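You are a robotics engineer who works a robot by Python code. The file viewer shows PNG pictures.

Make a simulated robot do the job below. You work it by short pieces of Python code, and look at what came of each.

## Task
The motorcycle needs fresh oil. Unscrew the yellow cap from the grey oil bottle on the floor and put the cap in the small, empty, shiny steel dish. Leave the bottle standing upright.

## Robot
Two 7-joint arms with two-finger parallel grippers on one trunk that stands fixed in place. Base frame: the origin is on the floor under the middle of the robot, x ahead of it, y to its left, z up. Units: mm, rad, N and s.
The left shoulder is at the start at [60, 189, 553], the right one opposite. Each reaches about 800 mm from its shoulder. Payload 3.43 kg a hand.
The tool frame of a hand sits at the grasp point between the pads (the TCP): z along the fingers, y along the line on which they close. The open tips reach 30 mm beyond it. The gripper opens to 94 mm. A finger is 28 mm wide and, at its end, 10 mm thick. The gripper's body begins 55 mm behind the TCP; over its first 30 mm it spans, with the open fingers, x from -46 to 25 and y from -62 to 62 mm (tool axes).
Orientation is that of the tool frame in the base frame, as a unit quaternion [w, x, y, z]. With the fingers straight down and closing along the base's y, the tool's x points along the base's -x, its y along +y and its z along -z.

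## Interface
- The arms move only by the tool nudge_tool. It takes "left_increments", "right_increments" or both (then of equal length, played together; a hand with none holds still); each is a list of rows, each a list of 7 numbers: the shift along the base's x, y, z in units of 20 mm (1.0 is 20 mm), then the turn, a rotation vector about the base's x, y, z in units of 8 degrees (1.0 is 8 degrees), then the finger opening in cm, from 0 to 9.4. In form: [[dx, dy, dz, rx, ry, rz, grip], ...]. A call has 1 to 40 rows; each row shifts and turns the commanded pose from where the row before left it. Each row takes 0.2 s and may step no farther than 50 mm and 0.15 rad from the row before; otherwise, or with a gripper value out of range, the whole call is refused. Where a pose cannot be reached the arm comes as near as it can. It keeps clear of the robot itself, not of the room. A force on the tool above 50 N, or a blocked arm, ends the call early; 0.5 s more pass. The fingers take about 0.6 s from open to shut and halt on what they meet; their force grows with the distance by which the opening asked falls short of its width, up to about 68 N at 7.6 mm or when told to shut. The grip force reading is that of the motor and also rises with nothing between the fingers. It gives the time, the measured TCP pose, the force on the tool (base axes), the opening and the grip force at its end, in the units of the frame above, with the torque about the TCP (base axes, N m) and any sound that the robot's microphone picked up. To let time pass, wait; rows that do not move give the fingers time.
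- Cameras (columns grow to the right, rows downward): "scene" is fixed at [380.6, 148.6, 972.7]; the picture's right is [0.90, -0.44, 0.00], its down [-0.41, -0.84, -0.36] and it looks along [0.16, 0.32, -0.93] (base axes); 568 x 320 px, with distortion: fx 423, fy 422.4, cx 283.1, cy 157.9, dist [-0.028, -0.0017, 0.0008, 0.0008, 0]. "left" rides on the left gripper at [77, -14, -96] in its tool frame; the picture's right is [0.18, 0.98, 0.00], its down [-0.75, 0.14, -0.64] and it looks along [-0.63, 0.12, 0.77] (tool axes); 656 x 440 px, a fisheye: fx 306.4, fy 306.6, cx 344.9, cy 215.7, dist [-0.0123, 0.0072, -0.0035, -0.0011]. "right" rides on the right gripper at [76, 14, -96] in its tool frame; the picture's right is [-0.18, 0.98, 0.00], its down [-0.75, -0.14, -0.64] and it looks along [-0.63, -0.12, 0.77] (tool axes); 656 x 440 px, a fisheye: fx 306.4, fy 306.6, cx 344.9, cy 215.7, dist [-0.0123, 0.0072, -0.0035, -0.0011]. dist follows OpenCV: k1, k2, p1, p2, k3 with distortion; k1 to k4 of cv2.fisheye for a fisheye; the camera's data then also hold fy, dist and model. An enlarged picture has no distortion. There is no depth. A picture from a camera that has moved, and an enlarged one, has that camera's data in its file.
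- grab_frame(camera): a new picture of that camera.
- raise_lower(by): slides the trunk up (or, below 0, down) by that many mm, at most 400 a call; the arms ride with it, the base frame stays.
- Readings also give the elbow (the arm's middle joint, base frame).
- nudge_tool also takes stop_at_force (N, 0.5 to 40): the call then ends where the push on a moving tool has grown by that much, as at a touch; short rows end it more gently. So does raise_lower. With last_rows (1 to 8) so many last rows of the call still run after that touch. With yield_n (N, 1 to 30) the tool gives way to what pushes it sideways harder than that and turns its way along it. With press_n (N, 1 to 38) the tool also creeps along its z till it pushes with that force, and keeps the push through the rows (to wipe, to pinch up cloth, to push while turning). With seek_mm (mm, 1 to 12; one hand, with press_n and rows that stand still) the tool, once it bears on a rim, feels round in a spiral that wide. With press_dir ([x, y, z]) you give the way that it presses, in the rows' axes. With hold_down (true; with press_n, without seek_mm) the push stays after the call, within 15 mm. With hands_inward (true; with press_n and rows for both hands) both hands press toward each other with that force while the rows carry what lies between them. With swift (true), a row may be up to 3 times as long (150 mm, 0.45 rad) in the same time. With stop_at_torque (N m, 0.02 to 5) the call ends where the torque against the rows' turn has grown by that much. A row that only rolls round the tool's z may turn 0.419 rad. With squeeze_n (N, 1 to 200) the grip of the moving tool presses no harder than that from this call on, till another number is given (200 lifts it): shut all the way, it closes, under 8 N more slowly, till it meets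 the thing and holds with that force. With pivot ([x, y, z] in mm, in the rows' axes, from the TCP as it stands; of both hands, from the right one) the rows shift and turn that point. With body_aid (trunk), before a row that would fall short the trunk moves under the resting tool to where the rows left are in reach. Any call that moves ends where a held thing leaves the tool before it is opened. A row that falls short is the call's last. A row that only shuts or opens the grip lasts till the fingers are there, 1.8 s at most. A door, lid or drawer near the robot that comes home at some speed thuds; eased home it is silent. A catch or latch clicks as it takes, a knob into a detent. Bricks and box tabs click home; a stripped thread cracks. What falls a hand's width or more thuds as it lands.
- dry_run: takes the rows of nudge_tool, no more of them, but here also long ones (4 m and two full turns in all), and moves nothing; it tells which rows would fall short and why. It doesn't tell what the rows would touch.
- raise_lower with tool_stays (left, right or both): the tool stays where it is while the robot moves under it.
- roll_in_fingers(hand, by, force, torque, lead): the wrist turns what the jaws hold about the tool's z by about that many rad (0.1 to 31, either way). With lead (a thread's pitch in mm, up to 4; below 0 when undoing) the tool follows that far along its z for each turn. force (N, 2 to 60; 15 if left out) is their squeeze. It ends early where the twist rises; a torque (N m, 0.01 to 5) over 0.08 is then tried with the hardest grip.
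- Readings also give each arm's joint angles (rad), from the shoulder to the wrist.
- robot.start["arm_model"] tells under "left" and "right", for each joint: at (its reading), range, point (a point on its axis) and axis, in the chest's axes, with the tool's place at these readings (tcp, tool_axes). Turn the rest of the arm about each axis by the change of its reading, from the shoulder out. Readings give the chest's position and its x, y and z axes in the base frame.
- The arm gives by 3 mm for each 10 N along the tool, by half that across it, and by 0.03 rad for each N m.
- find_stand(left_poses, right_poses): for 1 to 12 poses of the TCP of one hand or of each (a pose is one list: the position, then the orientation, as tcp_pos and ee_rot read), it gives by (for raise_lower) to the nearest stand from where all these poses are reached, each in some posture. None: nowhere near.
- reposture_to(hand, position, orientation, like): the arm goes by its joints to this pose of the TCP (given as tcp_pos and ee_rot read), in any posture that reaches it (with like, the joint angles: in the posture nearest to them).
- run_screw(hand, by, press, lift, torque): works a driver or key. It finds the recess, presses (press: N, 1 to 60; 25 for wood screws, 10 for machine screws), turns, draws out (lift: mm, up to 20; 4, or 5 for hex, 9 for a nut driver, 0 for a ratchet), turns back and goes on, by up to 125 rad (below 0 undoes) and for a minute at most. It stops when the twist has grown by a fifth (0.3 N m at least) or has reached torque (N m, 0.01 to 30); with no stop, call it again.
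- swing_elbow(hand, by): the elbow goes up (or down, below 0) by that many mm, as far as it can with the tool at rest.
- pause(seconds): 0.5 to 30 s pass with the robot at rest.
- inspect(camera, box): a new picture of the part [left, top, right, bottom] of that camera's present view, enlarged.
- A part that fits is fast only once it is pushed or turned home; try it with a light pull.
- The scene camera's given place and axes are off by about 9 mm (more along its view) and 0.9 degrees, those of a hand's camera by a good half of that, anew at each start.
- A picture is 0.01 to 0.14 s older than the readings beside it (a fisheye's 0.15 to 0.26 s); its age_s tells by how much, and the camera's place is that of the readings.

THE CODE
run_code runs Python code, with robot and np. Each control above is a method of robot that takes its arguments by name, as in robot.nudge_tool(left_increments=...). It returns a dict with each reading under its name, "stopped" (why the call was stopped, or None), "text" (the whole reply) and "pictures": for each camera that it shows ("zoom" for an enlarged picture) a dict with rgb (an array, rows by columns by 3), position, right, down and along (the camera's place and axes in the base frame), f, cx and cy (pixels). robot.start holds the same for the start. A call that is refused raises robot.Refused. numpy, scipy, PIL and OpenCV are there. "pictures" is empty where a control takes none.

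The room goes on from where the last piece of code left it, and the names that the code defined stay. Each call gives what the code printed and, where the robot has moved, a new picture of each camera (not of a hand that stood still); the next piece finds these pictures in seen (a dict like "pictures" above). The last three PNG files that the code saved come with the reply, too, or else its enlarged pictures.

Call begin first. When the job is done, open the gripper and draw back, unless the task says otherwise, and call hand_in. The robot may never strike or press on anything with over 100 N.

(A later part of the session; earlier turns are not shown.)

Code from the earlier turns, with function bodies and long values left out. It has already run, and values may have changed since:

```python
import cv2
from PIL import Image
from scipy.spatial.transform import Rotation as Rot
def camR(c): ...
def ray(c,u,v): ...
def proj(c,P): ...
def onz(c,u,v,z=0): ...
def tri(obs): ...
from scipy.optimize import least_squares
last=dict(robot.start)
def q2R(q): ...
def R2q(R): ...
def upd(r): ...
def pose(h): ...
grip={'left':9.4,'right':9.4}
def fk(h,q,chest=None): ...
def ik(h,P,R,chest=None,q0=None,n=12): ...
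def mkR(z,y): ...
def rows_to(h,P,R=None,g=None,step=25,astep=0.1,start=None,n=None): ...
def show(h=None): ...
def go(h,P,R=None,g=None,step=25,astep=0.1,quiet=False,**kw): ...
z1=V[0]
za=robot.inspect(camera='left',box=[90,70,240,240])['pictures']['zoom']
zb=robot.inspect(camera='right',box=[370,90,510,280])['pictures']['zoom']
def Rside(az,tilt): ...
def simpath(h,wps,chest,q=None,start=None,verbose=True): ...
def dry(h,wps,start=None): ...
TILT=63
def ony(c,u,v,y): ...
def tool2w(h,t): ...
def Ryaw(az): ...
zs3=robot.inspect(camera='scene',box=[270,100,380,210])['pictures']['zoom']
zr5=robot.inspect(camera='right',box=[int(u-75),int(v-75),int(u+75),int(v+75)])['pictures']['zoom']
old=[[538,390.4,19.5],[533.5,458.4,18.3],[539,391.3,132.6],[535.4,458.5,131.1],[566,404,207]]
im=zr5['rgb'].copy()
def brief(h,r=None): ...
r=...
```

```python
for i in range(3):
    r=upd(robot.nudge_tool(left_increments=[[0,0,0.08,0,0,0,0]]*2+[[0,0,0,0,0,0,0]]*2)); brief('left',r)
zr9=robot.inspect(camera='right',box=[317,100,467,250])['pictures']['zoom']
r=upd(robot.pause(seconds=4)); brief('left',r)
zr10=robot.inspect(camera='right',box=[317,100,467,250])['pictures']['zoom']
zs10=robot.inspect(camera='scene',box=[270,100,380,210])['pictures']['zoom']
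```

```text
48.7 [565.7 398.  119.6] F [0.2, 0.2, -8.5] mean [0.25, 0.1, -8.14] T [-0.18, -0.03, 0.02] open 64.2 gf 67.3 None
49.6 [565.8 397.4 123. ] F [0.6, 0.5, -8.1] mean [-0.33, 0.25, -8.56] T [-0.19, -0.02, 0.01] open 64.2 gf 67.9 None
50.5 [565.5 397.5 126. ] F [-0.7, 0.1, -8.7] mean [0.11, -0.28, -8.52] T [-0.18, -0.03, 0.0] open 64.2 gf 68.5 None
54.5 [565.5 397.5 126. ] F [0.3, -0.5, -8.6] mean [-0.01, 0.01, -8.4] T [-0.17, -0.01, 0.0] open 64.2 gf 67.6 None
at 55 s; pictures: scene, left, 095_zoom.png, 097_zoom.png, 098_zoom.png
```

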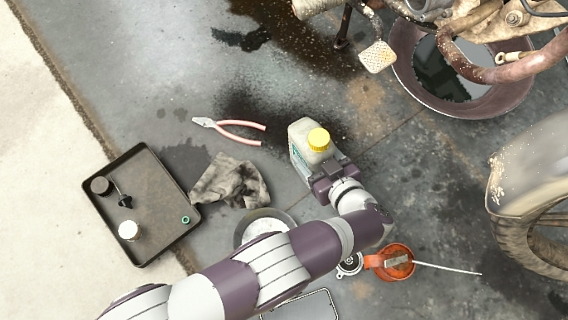

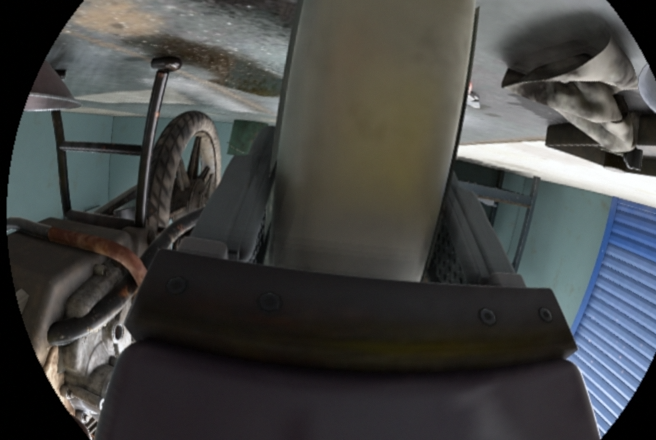

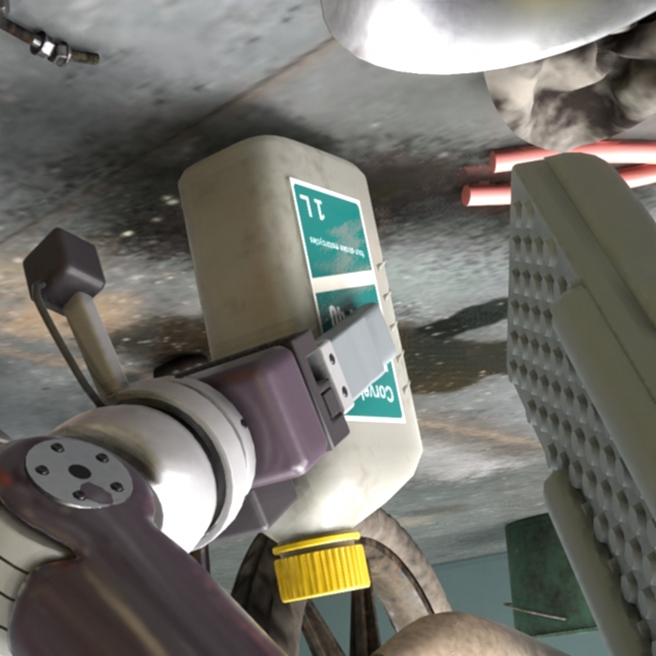

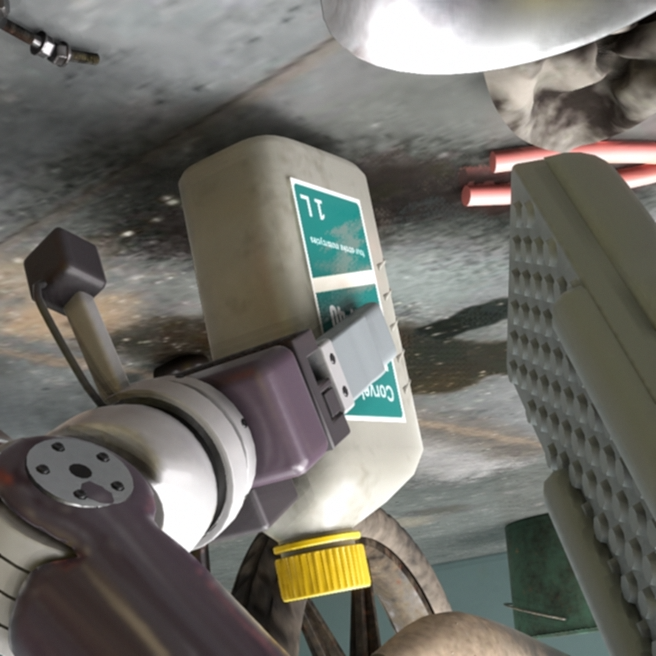

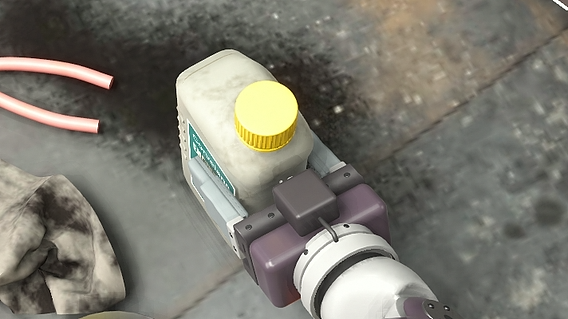

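```python
for i in range(16):
    r=upd(robot.nudge_tool(left_increments=[[0,0,-0.1,0,0,0,0]]+[[0,0,0,0,0,0,0]]*2)); brief('left',r)
    if r['left_ft_force'][2]>20 or r['stopped']: break
zr11=robot.inspect(camera='right',box=[317,100,467,250])['pictures']['zoom']
```

```text
55.2 [564.9 397.7 122.6] F [-0.1, -0.7, -8.3] mean [0.22, 0.19, -8.84] T [-0.18, -0.04, 0.0] open 64.2 gf 67.6 None
55.9 [565.3 398.2 121.9] F [-0.3, -0.4, -8.9] mean [-0.05, 0.66, -8.71] T [-0.22, -0.02, 0.01] open 64.2 gf 67.2 None
56.6 [564.7 397.3 120.5] F [0.3, 0.1, -7.8] mean [-0.19, 0.13, -8.39] T [-0.17, 0.02, 0.0] open 64.2 gf 68.0 None
57.5 [564.4 397.  116.4] F [-0.3, 0.0, -8.0] mean [0.16, -0.18, -8.93] T [-0.18, -0.07, -0.01] open 64.2 gf 68.3 None
58.2 [564.9 396.  116.1] F [-0.3, 0.3, -8.0] mean [-0.02, -0.42, -8.62] T [-0.19, 0.0, 0.01] open 64.2 gf 67.6 None
59.1 [564.6 396.2 113.9] F [0.3, -0.7, -9.4] mean [0.29, 0.06, -8.46] T [-0.2, -0.02, 0.01] open 64.2 gf 67.6 None
59.7 [565.8 397.4 113.4] F [-0.1, 0.1, -8.7] mean [-0.14, 0.06, -8.6] T [-0.19, -0.01, -0.05] open 64.2 gf 67.8 None
60.4 [565.6 395.  111.2] F [-0.5, -0.2, -2.6] mean [-0.41, -0.32, -4.02] T [0.15, 0.06, 0.03] open 64.2 gf 67.8 None
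61.1 [565.7 393.7 111.3] F [-0.7, -2.5, 0.6] mean [-0.36, -2.23, 1.13] T [0.21, 0.11, 0.06] open 64.2 gf 67.9 None
62.1 [566.  395.4 109.5] F [-0.9, -2.6, 1.3] mean [0.22, -2.22, 0.58] T [0.18, 0.08, 0.02] open 64.2 gf 67.9 None
62.8 [566.1 395.6 109.3] F [0.6, -3.5, 3.8] mean [-0.16, -4.17, 3.39] T [0.2, 0.16, 0.06] open 64.2 gf 67.6 None
63.5 [564.9 396.4 106.7] F [0.1, -2.5, 2.6] mean [-0.55, -2.43, 2.7] T [0.04, 0.19, 0.12] open 64.2 gf 67.8 None
64.2 [565.1 396.4 106.7] F [-3.6, -3.4, 9.5] mean [-4.05, -2.15, 9.09] T [-0.1, 0.17, -0.03] open 64.2 gf 67.7 None
64.9 [565.3 396.5 106.7] F [-4.4, -3.7, 13.5] mean [-3.2, -3.15, 13.69] T [-0.03, 0.12, -0.2] open 64.2 gf 68.2 None
65.6 [565.4 396.5 106.7] F [-5.3, -2.3, 20.1] mean [-5.97, -3.1, 20.2] T [0.09, 0.05, -0.05] open 64.2 gf 68.0 None
at 66 s; pictures: scene, left, 115_zoom.png
```

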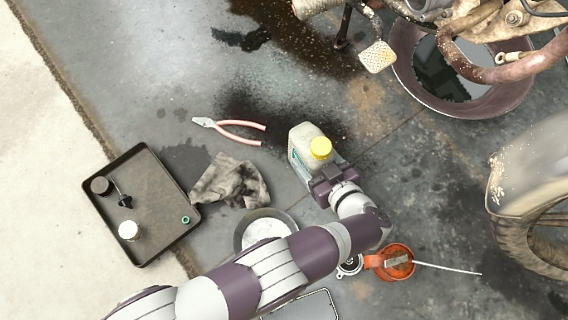

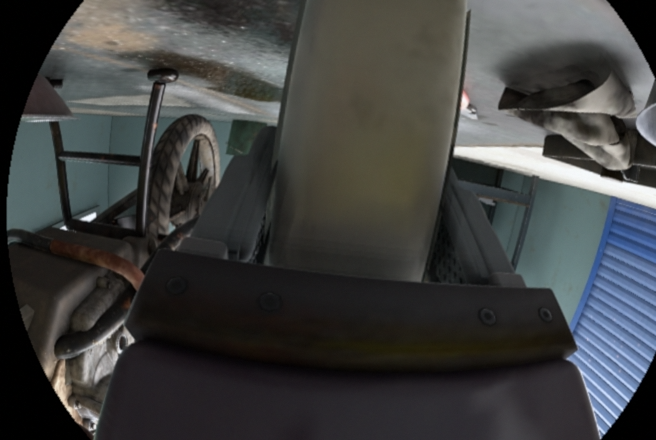

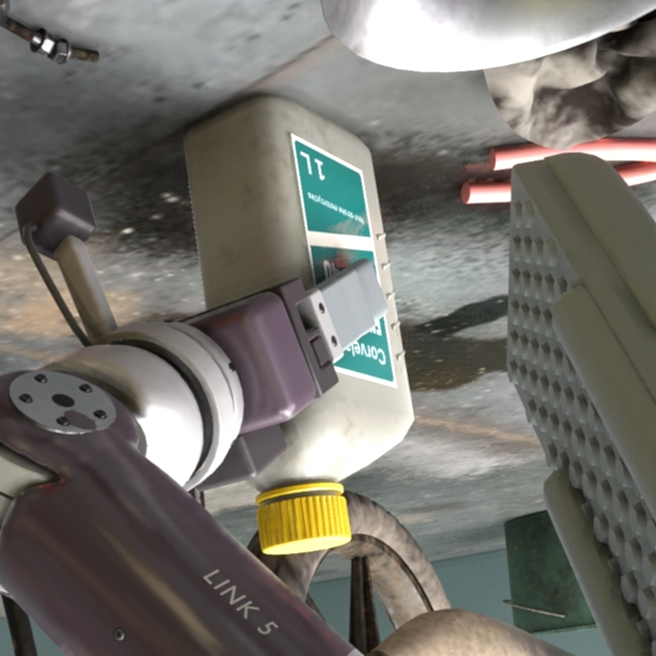

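```python
r=upd(robot.nudge_tool(left_increments=[[0,0,0.1,0,0,0,0]]*4+[[0,0,0,0,0,0,0]]*2)); brief('left',r)
print('plug',[onz(zr11,u,v,4) for u,v in[(0,18),(100,57)]],[onz(z1,u,v,4) for u,v in[(85,152)]],[onz(zb,u,v,4) for u,v in[(402,221),(501,190)]],'bolt',onz(za,571,305,4))
print('dish rim near bottle',[onz(zr11,u,v,38) for u,v in[(321,5),(350,48),(430,72),(550,52)]])
chest=np.array(last['chest position'])
for P,az in [([538,322,102],60),([535,318,102],58)]:
    e,q=ik('right',np.array(P,float),Rside(az,63),chest,q0=[-0.8,1.2,0.4,0.9,0.2,-0.8,0],n=1);print(P,e,q,fk('right',q,chest)[2][[3,5]])
    print(robot.find_stand(right_poses=[P+R2q(Rside(az,63))],left_poses=[[P[0],P[1],218]+R2q(Rside(16,0))])['text'])
    print(robot.find_stand(right_poses=[P+R2q(Rside(az,63))])['text'])
```

```text
67.0 [565.  397.7 105.8] F [0.8, -2.5, -1.7] mean [0.53, -2.78, -0.19] T [0.08, 0.02, -0.04] open 64.2 gf 68.0 None
plug [array([586.19, 229.55,   4.  ]), array([575.84, 281.41,   4.  ])] [array([575.15, 286.7 ,   4.  ])] [array([586.12, 236.19,   4.  ]), array([577.59, 284.84,   4.  ])] bolt [582.92 219.03   4.  ]
dish rim near bottle [array([468.96, 265.64,  38.  ]), array([474.08, 300.22,  38.  ]), array([458.61, 342.13,  38.  ]), array([417.37, 365.43,  38.  ])]
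[538, 322, 102] 1.453002737390366e-05 [-0.74  1.61  0.05  0.73 -0.71 -0.43  0.52] [[291.87  22.8  369.8 ]
 [446.69 163.82 195.09]]
by: None
by: None
[535, 318, 102] 1.0741522060460728e-05 [-0.75  1.56  0.11  0.76 -0.58 -0.44  0.41] [[289.52  24.92 377.22]
 [438.22 163.1  195.08]]
by: None
by: None
at 67 s; pictures: scene
```

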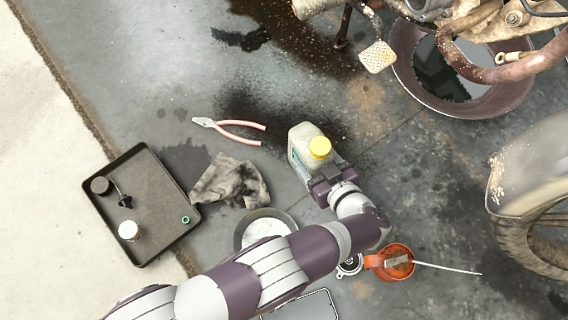

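```python
for P,az,t in [([538,322,102],47,63),([538,322,110],47,55),([538,322,120],47,63),([530,310,110],50,63),([520,300,110],50,63),([500,280,110],47,63),([480,260,110],47,63),([538,322,110],60,55),([538,322,110],47,45)]:
    e,q=ik('right',np.array(P,float),Rside(az,t),chest,q0=[-0.8,1.2,0.4,0.9,0.2,-0.8,0],n=1)
    w=fk('right',q,chest)[2]
    print(P,az,t,robot.find_stand(right_poses=[P+R2q(Rside(az,t))])['text'],robot.find_stand(left_poses=[[P[0],-P[1],P[2]]+R2q(Rside(-az,t))])['text'],np.linalg.norm(w[5]-w[1]).round())
w=fk('left',last['left_joint angles'])[2];print(np.linalg.norm(w[5]-w[1]))
```

```text
[538, 322, 102] 47 63 by: None by: None 566.0
[538, 322, 110] 47 55 by: None by: None 567.0
[538, 322, 120] 47 63 by: None by: None 559.0
[530, 310, 110] 50 63 by: None by: None 550.0
[520, 300, 110] 50 63 by: 0.0 by: None 537.0
[500, 280, 110] 47 63 by: 0.0 by: 100.0 511.0
[480, 260, 110] 47 63 by: 0.0 by: None 486.0
[538, 322, 110] 60 55 by: None by: None 572.0
[538, 322, 110] 47 45 by: None by: None 580.0
561.5883190256576
at 67 s; pictures: scene
```

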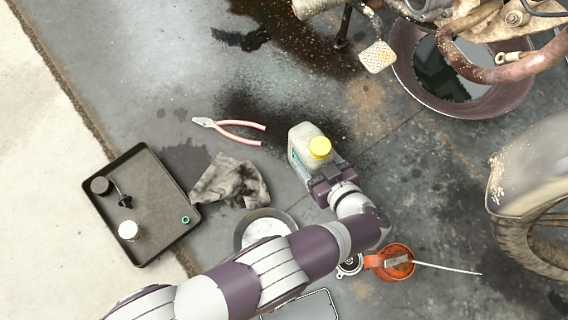

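```python
r=go('right',[370,-70,270],Rside(62,40))
def rel(h,d,rv=(0,0,0),n=10,g=None,tail=0,ease=True,**kw):
    g=grip[h] if g is None else g; grip[h]=g
    w=np.sin(np.pi*(np.arange(n)+.5)/n)**0.7 if ease else np.ones(n); w/=w.sum()
    rows=[[*map(float,np.array(d,float)*k/20),*map(float,np.array(rv,float)*k/8),float(g)] for k in w]+[[0,0,0,0,0,0,float(g)]]*tail
    r=upd(robot.nudge_tool(**{h+'_increments':rows},**kw)); brief(h,r); return r
r=rel('left',[0,0,19],n=16,tail=2)
p,R=pose('left')
dry('left',[([535,310,p[2]],Rot.from_euler('z',-35,degrees=True)*R),([535,310,106],Rot.from_euler('z',-35,degrees=True)*R)])
c=robot.grab_frame(camera='right')['pictures']['right']
u,v=proj(c,[550,380,110])[0]
zr12=robot.inspect(camera='right',box=[int(u-75),int(v-75),int(u+75),int(v+75)])['pictures']['zoom']
```

```text
right p [370.6 -72.4 270.2] z [0.305, 0.573, -0.761] y [-0.884, 0.467, -0.004] F [0.1, 0.1, 0.7] T [-0.02, -0.01, -0.02] open 93.8 gf 0.1 q [-0.002, -0.307, 1.265, 1.751, 1.501, 0.611, -2.45]
  stopped None t 67.9 chest [1.6, 0.8, 443.7]
71.6 [566.5 397.8 121.4] F [-0.6, 1.1, -8.9] mean [0.21, 0.18, -8.92] T [-0.18, -0.01, -0.03] open 64.2 gf 67.9 None
every row is in reach
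at 72 s; pictures: scene, right, left, 146_zoom.png
```

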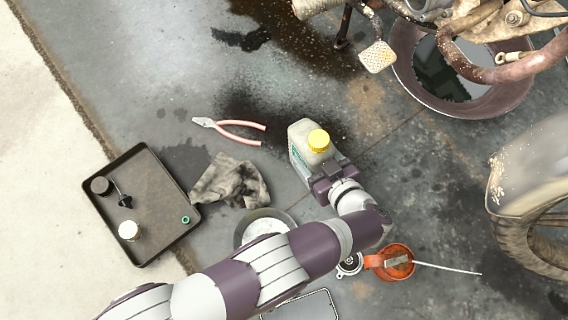

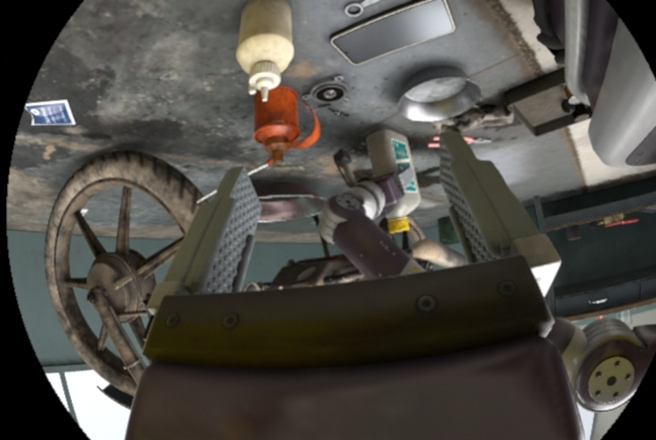

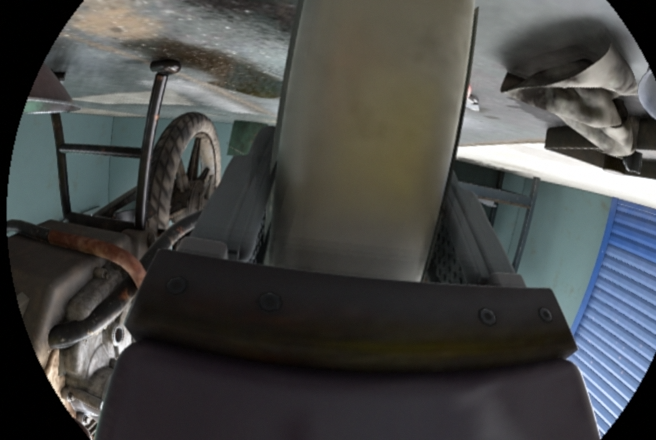

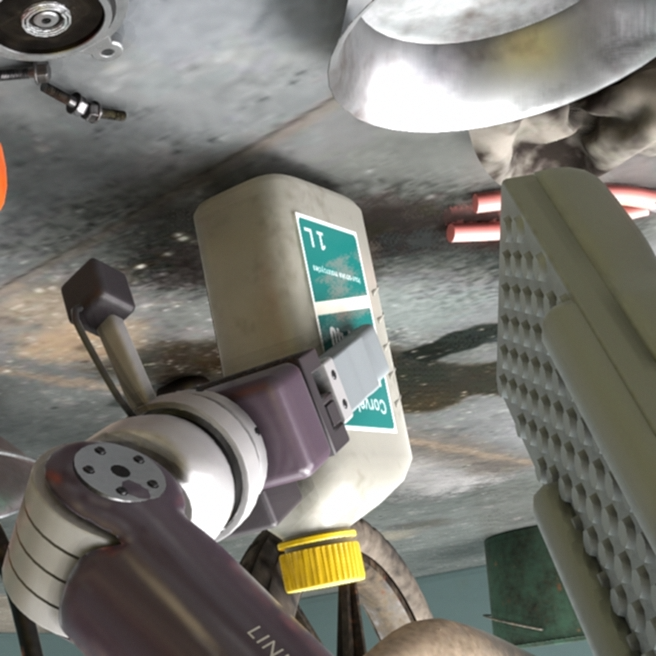

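```python
r=rel('left',[-31,-87,3],[0,0,-35],n=32,tail=3,stop_at_force=7)
show('left')
c=robot.grab_frame(camera='right')['pictures']['right']
u,v=proj(c,[530,320,90])[0]
zr13=robot.inspect(camera='right',box=[int(u-85),int(v-85),int(u+85),int(v+85)])['pictures']['zoom']
zs13=robot.inspect(camera='scene',box=[220,130,400,290])['pictures']['zoom']
```

```text
78.9 [534.5 311.8 124.9] F [-0.1, 0.2, -8.7] mean [0.04, -0.42, -8.19] T [-0.16, 0.12, -0.01] open 64.2 gf 68.5 None
left p [534.5 311.8 124.9] z [0.469, 0.752, -0.462] y [-0.848, 0.53, 0.002] F [-0.1, 0.2, -8.7] T [-0.16, 0.12, -0.01] open 64.2 gf 68.5 q [-0.086, 0.988, 0.709, 1.223, 1.215, -1.002, -0.234]
  stopped None t 78.9 chest [1.8, 0.9, 443.6]
at 79 s; pictures: scene, left, 150_zoom.png, 151_zoom.png
```

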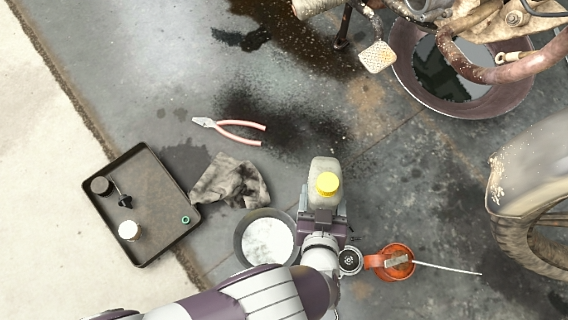

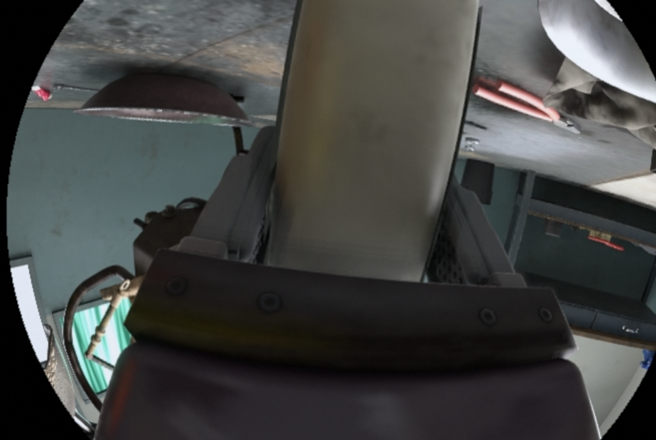

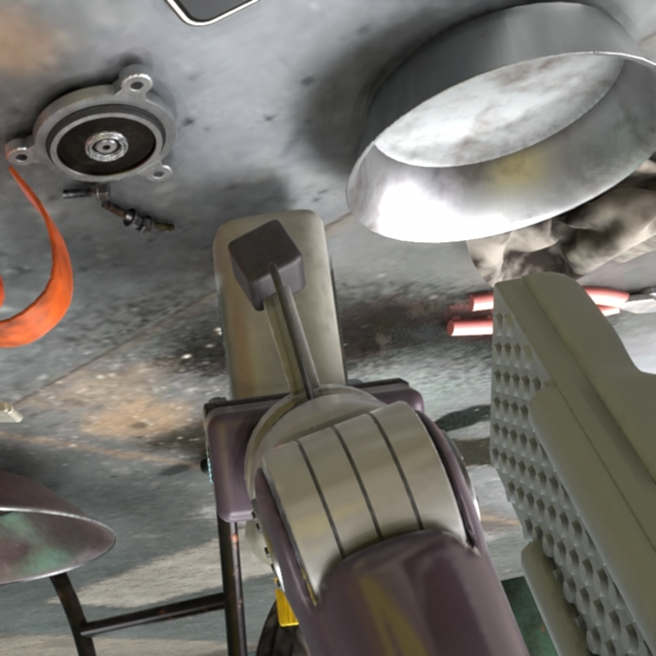

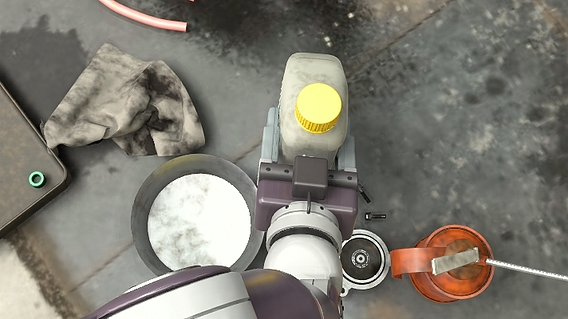

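```python
r=rel('left',[0,0,-10],n=8,tail=2)
for i in range(10):
    r=upd(robot.nudge_tool(left_increments=[[0,0,-0.1,0,0,0,0]]+[[0,0,0,0,0,0,0]]*2)); brief('left',r)
    if r['left_ft_force'][2]>7 or r['stopped']: break
zr14=robot.inspect(camera='right',box=[int(u-85),int(v-85),int(u+85),int(v+85)])['pictures']['zoom']
```

```text
81.0 [534.4 312.5 115.1] F [0.2, -0.4, -8.3] mean [0.5, 0.42, -8.84] T [-0.16, 0.1, -0.01] open 64.2 gf 68.1 None
81.7 [532.9 310.6 113. ] F [-1.0, -0.6, -4.7] mean [-0.41, -0.26, -5.38] T [-0.01, 0.03, 0.03] open 64.2 gf 67.9 None
82.4 [533.6 309.2 112.5] F [-2.8, -1.3, 2.1] mean [-2.3, -1.65, 0.63] T [0.14, -0.01, 0.06] open 64.2 gf 68.2 None
83.1 [532.7 309.7 113.5] F [-2.5, -1.7, 4.2] mean [-2.65, -2.25, 3.03] T [0.23, 0.01, 0.1] open 64.2 gf 68.1 None
83.8 [534.  309.9 108.6] F [-0.7, -1.9, 0.3] mean [-0.99, -1.37, -0.27] T [0.06, -0.17, -0.06] open 64.2 gf 67.9 None
84.5 [533.7 309.6 108.8] F [-0.8, -3.3, 4.0] mean [-1.49, -3.64, 3.27] T [0.15, -0.18, -0.01] open 64.2 gf 67.7 None
85.2 [533.8 311.3 105.6] F [-0.4, -1.8, -0.3] mean [-0.61, -1.84, -1.28] T [0.13, -0.15, 0.0] open 64.2 gf 67.7 None
85.9 [533.8 311.2 105.6] F [-2.5, -0.5, 6.4] mean [-2.11, 0.26, 5.35] T [0.15, -0.16, -0.1] open 64.2 gf 68.2 None
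86.6 [533.8 311.1 105.5] F [-4.0, 1.5, 11.8] mean [-3.9, 0.82, 11.84] T [-0.06, 0.07, -0.03] open 64.2 gf 67.4 None
at 87 s; pictures: scene, left, 162_zoom.png
```

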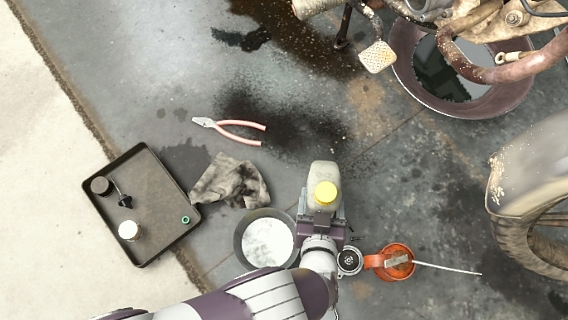

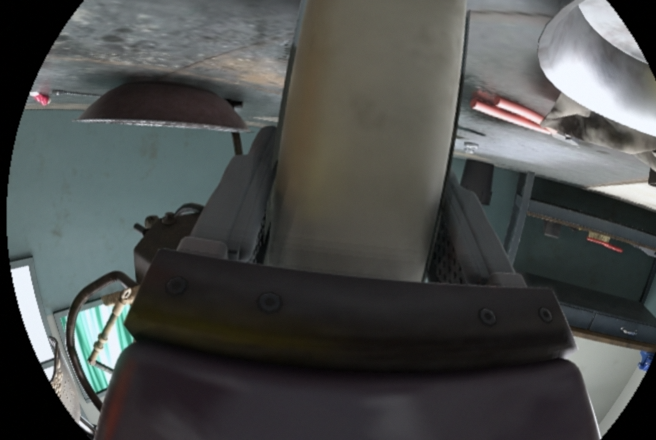

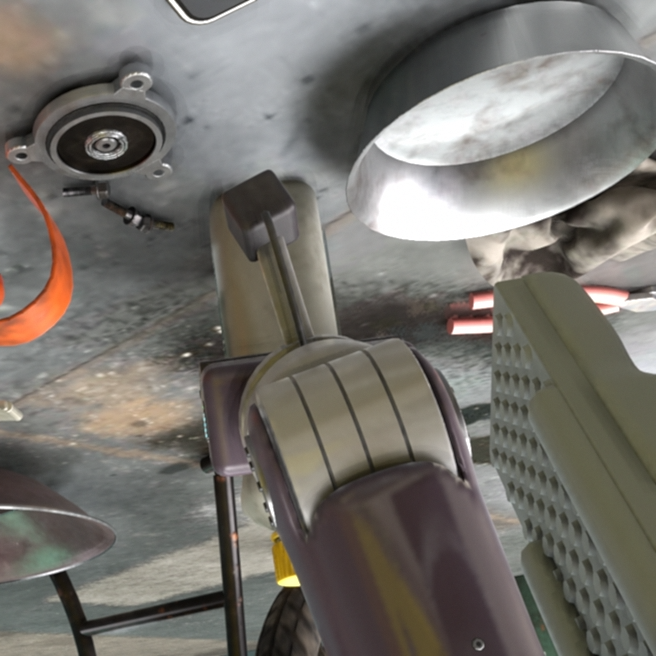

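```python
r=rel('left',[0,0,3.5],n=2,tail=2)
work_p,work_R=pose('left'); show('left')
grip['left']=9.4
r=upd(robot.nudge_tool(left_increments=[[0,0,0,0,0,0,7.2]]*2+[[0,0,0,0,0,0,9.4]]*2)); brief('left')
a=np.radians(58);ud=np.array([np.cos(a),np.sin(a),0])
r=rel('left',-ud*45+[0,0,45],n=8,stop_at_force=6)
r=rel('left',-ud*10+[0,0,40],n=5)
zl5=robot.inspect(camera='left',box=[200,0,500,260])['pictures']['zoom']
r=rel('left',[0,0,110],n=8)
p,R=pose('left')
q,st=simpath('left',[([520,300,330],Rside(13.5,63)),([470,288,350],Rside(13.5,0))],np.array(last['chest position']))
dry('left',[([520,300,330],Rside(13.5,63)),([470,288,350],Rside(13.5,0))])
```

```text
87.7 [533.9 311.1 105.5] F [-0.2, 0.5, 1.9] mean [-2.07, 0.53, 5.23] T [0.01, 0.06, 0.12] open 64.2 gf 67.9 None
left p [533.9 311.1 105.5] z [0.47, 0.758, -0.452] y [-0.85, 0.527, 0.002] F [-0.2, 0.5, 1.9] T [0.01, 0.06, 0.12] open 64.2 gf 67.9 q [-0.089, 1.065, 0.702, 1.166, 1.21, -1.016, -0.218]
  stopped None t 87.7 chest [1.8, 0.2, 444.6]
90.0 [533.9 310.8 106. ] F [-0.2, 1.0, -0.6] mean None T [0.03, 0.02, 0.0] open 94.0 gf 0.1 None
93.2 [509.7 272.5 149.1] F [0.0, 0.1, 0.1] mean None T [-0.04, 0.0, -0.01] open 94.0 gf 0.1 None
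94.6 [505.5 265.  188.1] F [0.5, -0.3, 0.5] mean None T [-0.02, -0.02, 0.01] open 94.0 gf 0.1 None
96.8 [505.8 264.1 298.5] F [0.5, -0.4, -0.3] mean None T [0.04, 0.03, -0.04] open 94.0 gf 0.1 None
[520. 300. 330.] 0.0 [ 0.24  0.08  0.86  1.84 -0.01 -0.73  0.  ] [[217.0, 226.0, 663.0], [342.0, 257.0, 423.0]]
[470. 288. 350.] 0.0 [ 0.24  0.36  0.33  1.52  0.    0.93 -0.  ] [[239.0, 232.0, 688.0], [470.0, 288.0, 555.0]]
every row is in reach
at 97 s; pictures: scene, left, 168_zoom.png
```

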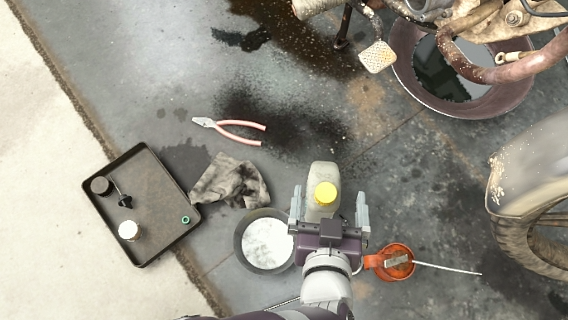

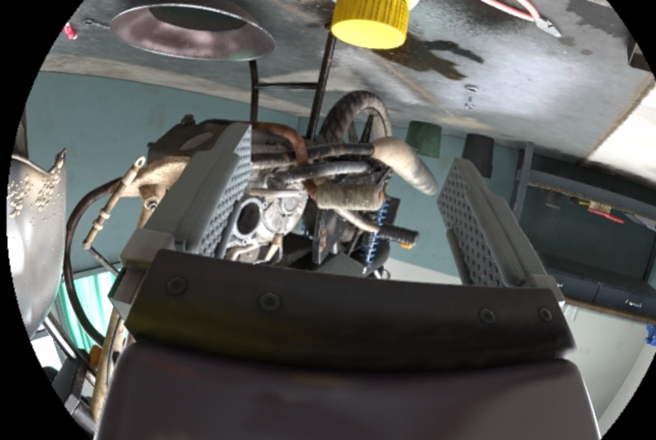

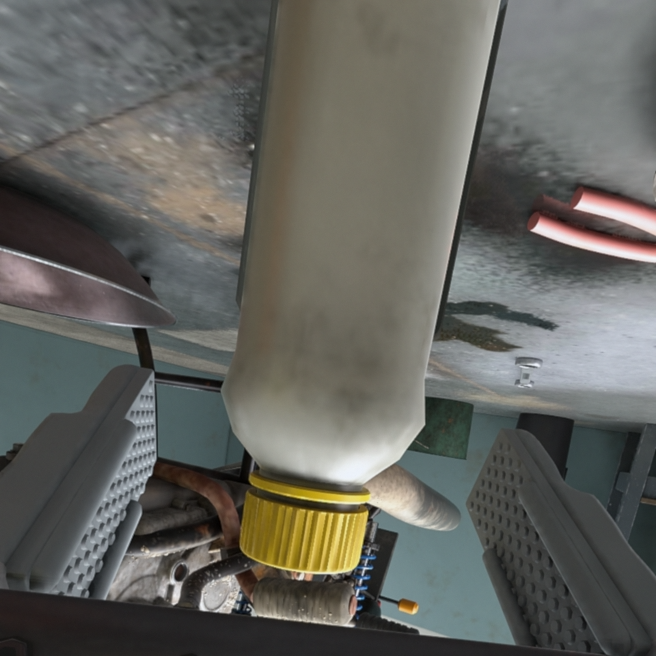

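```python
r=go('left',[520,300,330],Rside(13.5,63),astep=0.08)
r=go('left',[470,288,345],Rside(13.5,0),astep=0.08)
zl6=robot.inspect(camera='left',box=[250,50,450,250])['pictures']['zoom']
r=go('left',[440,400,345],Rside(0,0),astep=0.08)
zl7=robot.inspect(camera='left',box=[130,20,400,290])['pictures']['zoom']
print(fk('right',last['right_joint angles'])[0])
```

```text
left p [518.1 300.9 327.5] z [0.864, 0.212, -0.457] y [-0.236, 0.972, 0.005] F [-1.0, 0.0, -0.1] T [0.06, 0.01, 0.01] open 94.0 gf 0.1 q [0.239, 0.059, 0.883, 1.827, 0.002, -0.728, -0.005]
  stopped None t 99.2 chest [0.9, 0.2, 438.1]
left p [471.8 287.6 346.1] z [0.006, 0.001, -1.0] y [-0.234, 0.972, -0.001] F [0.0, 0.3, -1.0] T [-0.01, -0.02, -0.01] open 94.0 gf 0.0 q [0.237, 0.391, 0.316, 1.546, 0.0, 0.881, 0.0]
  stopped None t 102.5 chest [0.7, 0.0, 450.7]
left p [442.1 401.1 345.5] z [-0.002, -0.004, -1.0] y [-0.002, 1.0, -0.004] F [-0.1, 1.3, -0.1] T [0.0, 0.0, 0.0] open 94.0 gf 0.0 q [0.51, 0.428, 0.304, 1.471, 0.005, 0.942, -0.511]
  stopped None t 103.9 chest [-0.4, -0.1, 444.2]
[368.68 -71.85 272.56]
at 104 s; pictures: scene, left, 174_zoom.png, 176_zoom.png
```

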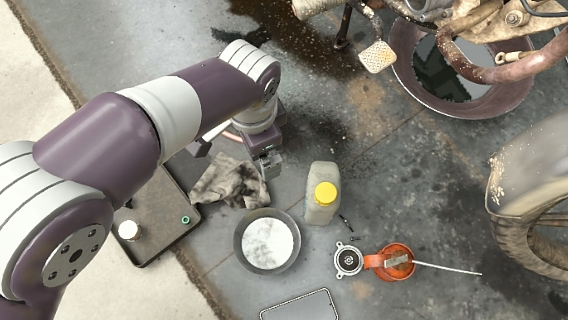

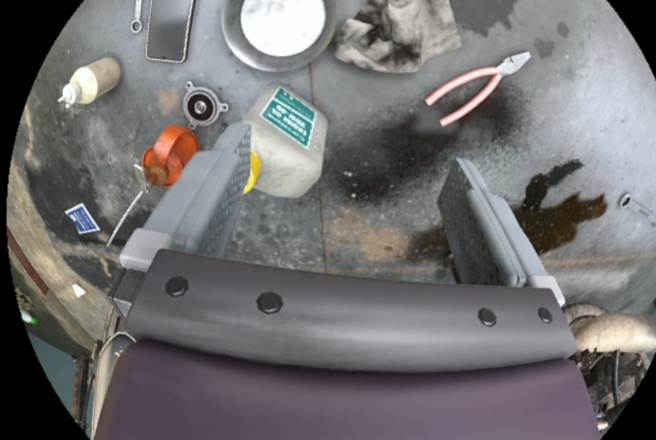

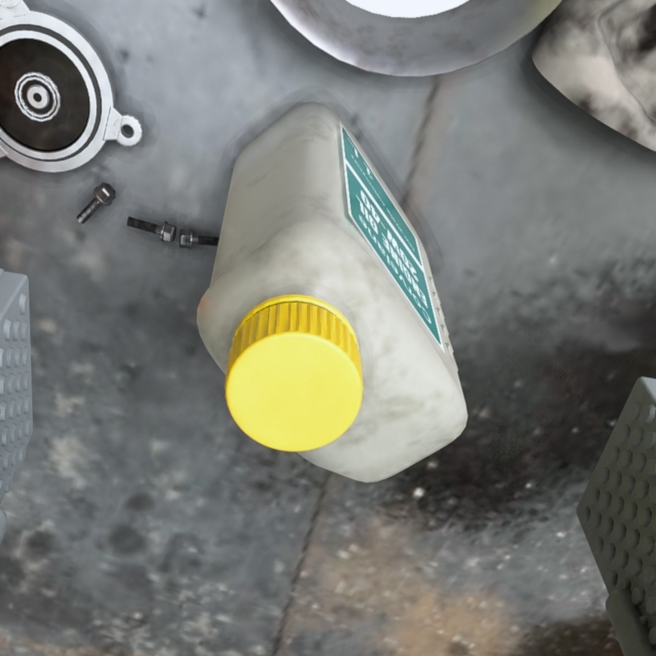

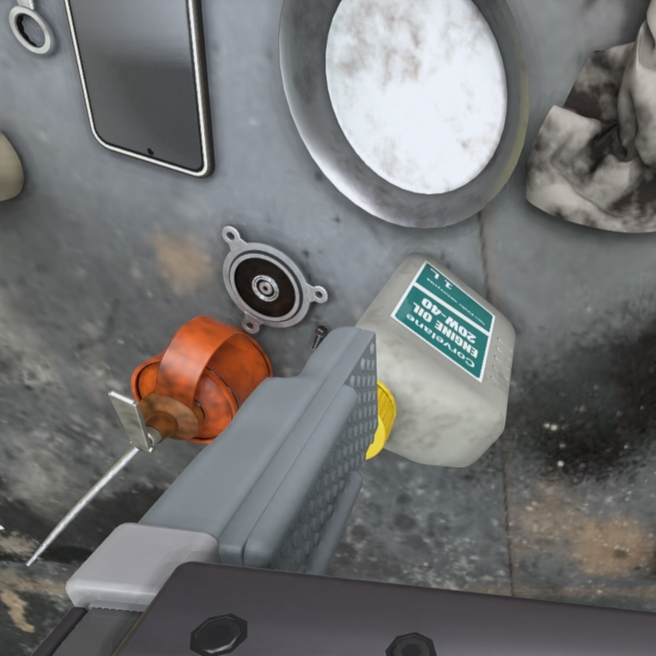

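```python
print('cap',onz(zl6,294,391,207),tri([(zl6,294,391),(zl5,302,553)]))
print('label',[tri([(zl6,*a),(zl7,*b)])[0] for a,b in[((342,124),(426,261)),((349,217),(391,315)),((443,350),(481,383))]])
wp=[([380,-40,320],Rside(25,0)),([470,2,320],Rside(25,63)),([490,235,270],Rside(58,63)),([505,265,170],Rside(58,63)),([533,310,102],Rside(58,63))]
q,st=simpath('right',wp,np.array(last['chest position']))
dry('right',wp)
```

```text
cap [524.36 306.95 207.  ] (array([525.01, 305.66, 209.29]), [np.float64(1.9010864553203122), np.float64(1.9010864553202218)])
label [array([495.49, 315.26,   7.56]), array([496.66, 315.23, 123.8 ]), array([530.79, 374.21, 123.12])]
[380. -40. 320.] 0.0 [-0.44  0.35  0.15  1.98 -0.    0.66  0.  ] [[204.0, -122.0, 717.0], [380.0, -40.0, 525.0]]
[470.   2. 320.] 0.0 [-0.44  0.32  0.53  2.13  0.   -0.93 -0.  ] [[233.0, -109.0, 674.0], [304.0, -75.0, 413.0]]
[490. 235. 270.] 0.0 [-0.68  0.82  0.31  1.53 -0.49 -0.66  0.25] [[273.0, -17.0, 588.0], [393.0, 80.0, 363.0]]
[505. 265. 170.] 0.0 [-0.71  1.18  0.27  1.23 -0.44 -0.67  0.22] [[293.0, 11.0, 490.0], [408.0, 110.0, 263.0]]
[533. 310. 102.] 0.0 [-0.74  1.64  0.05  0.77 -0.57 -0.46  0.39] [[290.0, 21.0, 382.0], [436.0, 155.0, 195.0]]
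every row is in reach
at 104 s; pictures: scene
```

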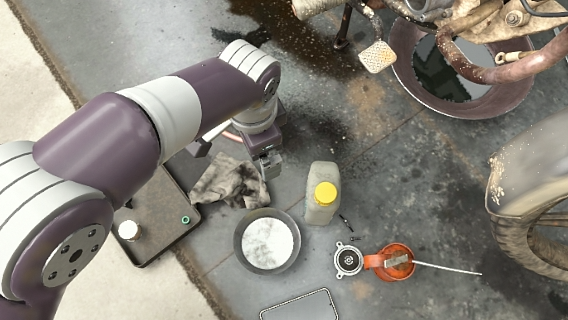

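```python
for P,R in wp[:3]:
    r=go('right',P,R,astep=0.09)
    if r['stopped']: break
r=go('right',[502,261,180],Rside(59,63),step=15,stop_at_force=8)
zr15=robot.inspect(camera='right',box=[200,0,500,260])['pictures']['zoom']
```

```text
right p [380.7 -38.5 319.8] z [-0.005, -0.003, -1.0] y [-0.424, 0.906, -0.001] F [0.6, -0.6, 0.4] T [0.01, 0.01, 0.02] open 93.8 gf 0.1 q [-0.442, 0.382, 0.075, 2.025, -0.002, 0.663, 0.005]
  stopped None t 106.7 chest [-0.3, 0.0, 443.9]
right p [468.5   4.  318.6] z [0.808, 0.377, -0.452] y [-0.423, 0.906, -0.001] F [-0.5, -0.4, -0.2] T [0.03, -0.01, 0.05] open 93.8 gf 0.2 q [-0.442, 0.365, 0.449, 2.189, 0.005, -0.963, -0.002]
  stopped None t 109.6 chest [-0.2, 0.1, 443.9]
right p [491.8 236.7 268.5] z [0.474, 0.752, -0.458] y [-0.846, 0.533, -0.002] F [-0.3, 0.4, 0.1] T [0.02, 0.02, 0.01] open 93.8 gf 0.1 q [-0.681, 0.84, 0.274, 1.559, -0.485, -0.661, 0.237]
  stopped None t 112.0 chest [-0.2, 0.3, 443.9]
right p [500.2 258.9 183. ] z [0.456, 0.768, -0.449] y [-0.86, 0.511, 0.001] F [-0.4, -0.6, 0.4] T [-0.03, 0.01, 0.02] open 93.8 gf 0.1 q [-0.696, 1.119, 0.271, 1.318, -0.473, -0.707, 0.216]
  stopped None t 116.2 chest [-0.1, 0.3, 443.9]
at 116 s; pictures: scene, right, 184_zoom.png
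```

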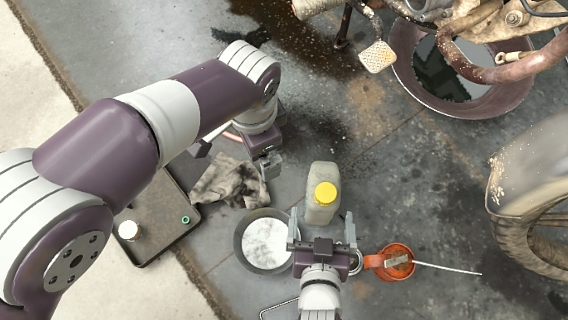

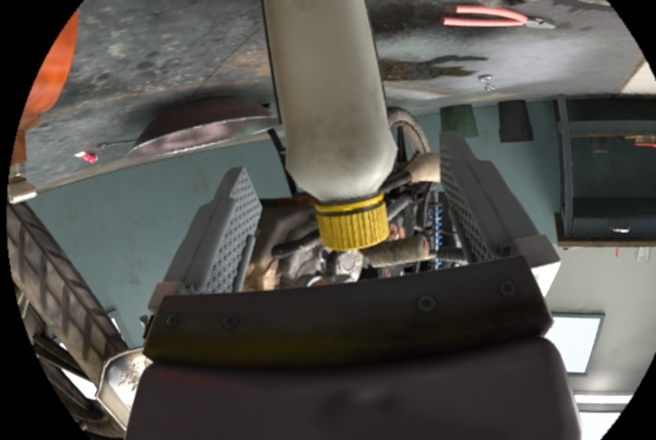

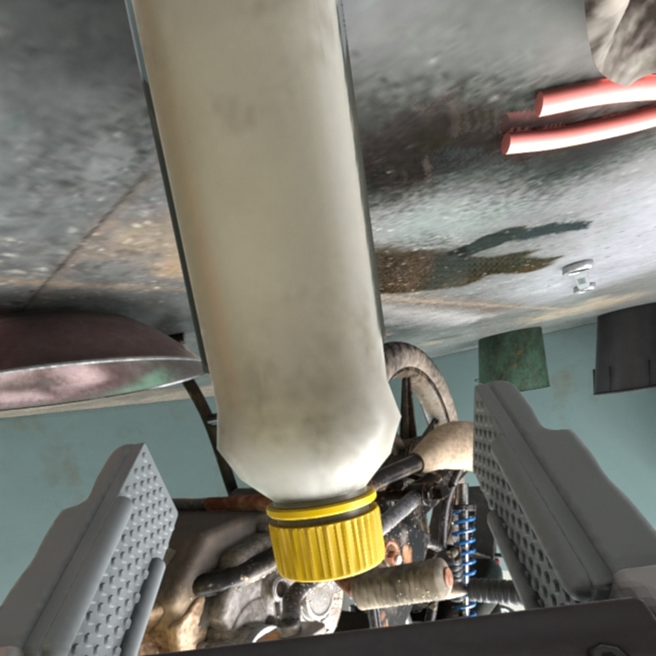

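```python
print('cap',tri([(zr15,330,562),(zl6,294,391)]))
r=go('right',[530.5,306,105],Rside(58.3,63),step=7,stop_at_force=6)
zs16=robot.inspect(camera='scene',box=[260,150,400,270])['pictures']['zoom']
zl16=robot.inspect(camera='left',box=[180,40,350,210])['pictures']['zoom']
```

```text
cap (array([525.69, 304.42, 209.84]), [np.float64(3.2890826093772154), np.float64(3.2890826093772163)])
right p [532.1 306.9 105.5] z [0.47, 0.758, -0.452] y [-0.85, 0.527, 0.002] F [1.0, 0.3, 0.5] T [0.01, 0.0, -0.02] open 93.8 gf 0.1 q [-0.735, 1.588, 0.075, 0.824, -0.552, -0.496, 0.368]
  stopped None t 120.5 chest [-0.1, 0.4, 443.9]
at 120 s; pictures: scene, right, 187_zoom.png, 188_zoom.png
```

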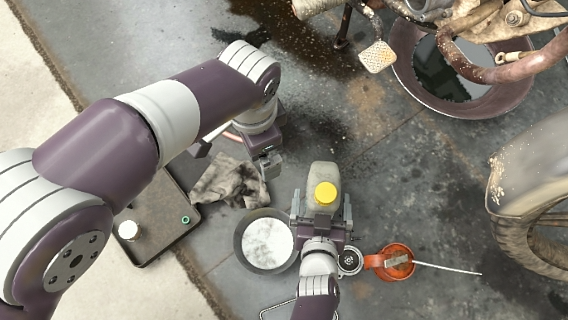

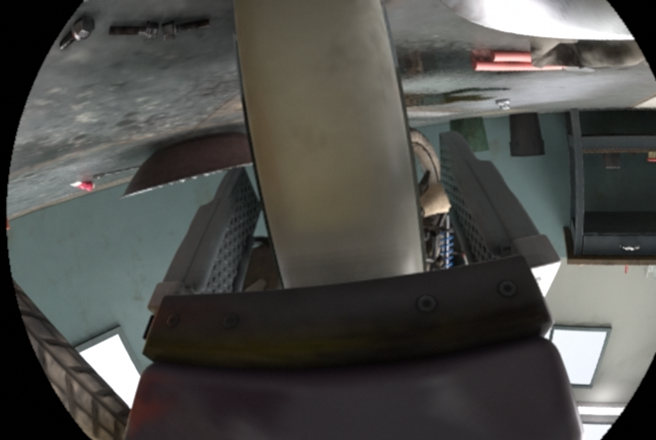

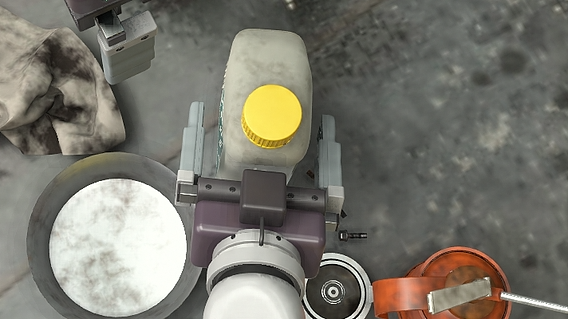

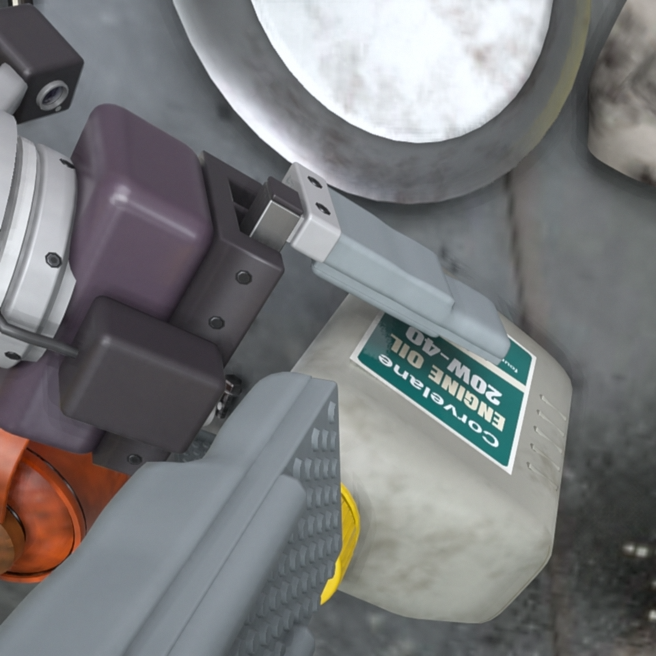

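```python
r=rel('right',ud*3,n=2,stop_at_force=5)
grip['right']=0
r=upd(robot.nudge_tool(right_increments=[[0,0,0,0,0,0,7.2]]*2+[[0,0,0,0,0,0,0]]*5)); brief('right',r)
def capfit(c,zc,ret=False):
    im=c['rgb'].astype(int)
    m=((im[...,0]>225)&(im[...,1]>222)&(im[...,2]<170)&(im[...,1]-im[...,2]>70)).astype(np.uint8)
    m=cv2.morphologyEx(m,cv2.MORPH_OPEN,np.ones((9,9),np.uint8))
    cs,_=cv2.findContours(m,cv2.RETR_EXTERNAL,cv2.CHAIN_APPROX_NONE)
    k=max(cs,key=cv2.contourArea)[:,0]
    P=np.array([onz(c,u,v,zc)[:2] for u,v in k[::4]])
    o=least_squares(lambda x:np.hypot(*(P-x[:2]).T)-x[2],[*P.mean(0),21],loss='soft_l1',f_scale=0.3)
    return o.x,np.std(o.fun)
CV=[]
def capview():
    c=robot.grab_frame(camera='left')['pictures']['left']
    u,v=proj(c,[527,307,207])[0]
    z=robot.inspect(camera='left',box=[int(u-60),int(max(0,v-60)),int(u+60),int(v+60)])['pictures']['zoom']
    CV.append(z); print(capfit(z,207))
dry('left',[([527,307,290],Rside(13.5,0)),([527,307,290],Rside(103.5,0)),([527,307,290],Rside(-76.5,0)),([527,307,218],Rside(-76.5,0))])
r=go('left',[527,307,290],Rside(13.5,0),step=15)
print(r['text'])
capview()
```

```text
121.9 [533.1 308.  105.7] F [-0.2, 0.1, -0.1] mean None T [0.01, 0.0, -0.01] open 93.8 gf 0.1 None
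123.8 [532.9 308.5 105.6] F [-2.0, -1.4, 0.3] mean [-1.16, -0.54, 0.36] T [0.08, -0.16, 0.06] open 64.0 gf 68.2 None
every row is in reach
left p [524.  306.7 288.4] z [-0.004, -0.0, -1.0] y [-0.23, 0.973, 0.0] F [0.0, 0.1, 0.4] T [-0.02, -0.01, 0.0] open 94.0 gf 0.1 q [0.248, 0.586, 0.431, 1.194, -0.002, 0.93, -0.016]
  stopped None t 126.3 chest [0.0, 0.3, 443.9]
time_s: 126.3
left_tcp_pos: [524.0, 306.7, 288.4]
left_ee_rot: [-0.002, -0.116, 0.993, 0.0]
left_ft_force: [0.0, 0.1, 0.4]
left_wrist_torque: [-0.02, -0.01, 0.0]
left_opening: 94.0
left_finger_force: 0.1
left_joint angles: [0.248, 0.586, 0.431, 1.194, -0.002, 0.93, -0.016]
left_elbow: [293.3, 247.5, 632.2]
right_tcp_pos: [533.0, 308.5, 105.6]
right_ee_rot: [0.455, -0.416, 0.745, 0.254]
right_ft_force: [-2.1, 0.1, 0.3]
right_wrist_torque: [0.01, -0.08, 0.01]
right_opening: 64.0
right_finger_force: 68.1
right_joint angles: [-0.737, 1.604, 0.059, 0.803, -0.571, -0.475, 0.387]
right_elbow: [290.2, 23.1, 388.7]
left joints allow a turn about the tool's z of: [2.967, -2.967]
trunk travel left (down, up): [-16.0, 974.0]
chest position: [0.0, 0.3, 443.9]
chest axes: [[1.0, 0.0, -0.002], [0.0, 1.0, -0.0015], [0.002, 0.0015, 1.0]]
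(array([523.21, 303.91,  15.56]), np.float64(3.2582085234279123))
at 126 s; pictures: scene, right, left, 195_zoom.png
```

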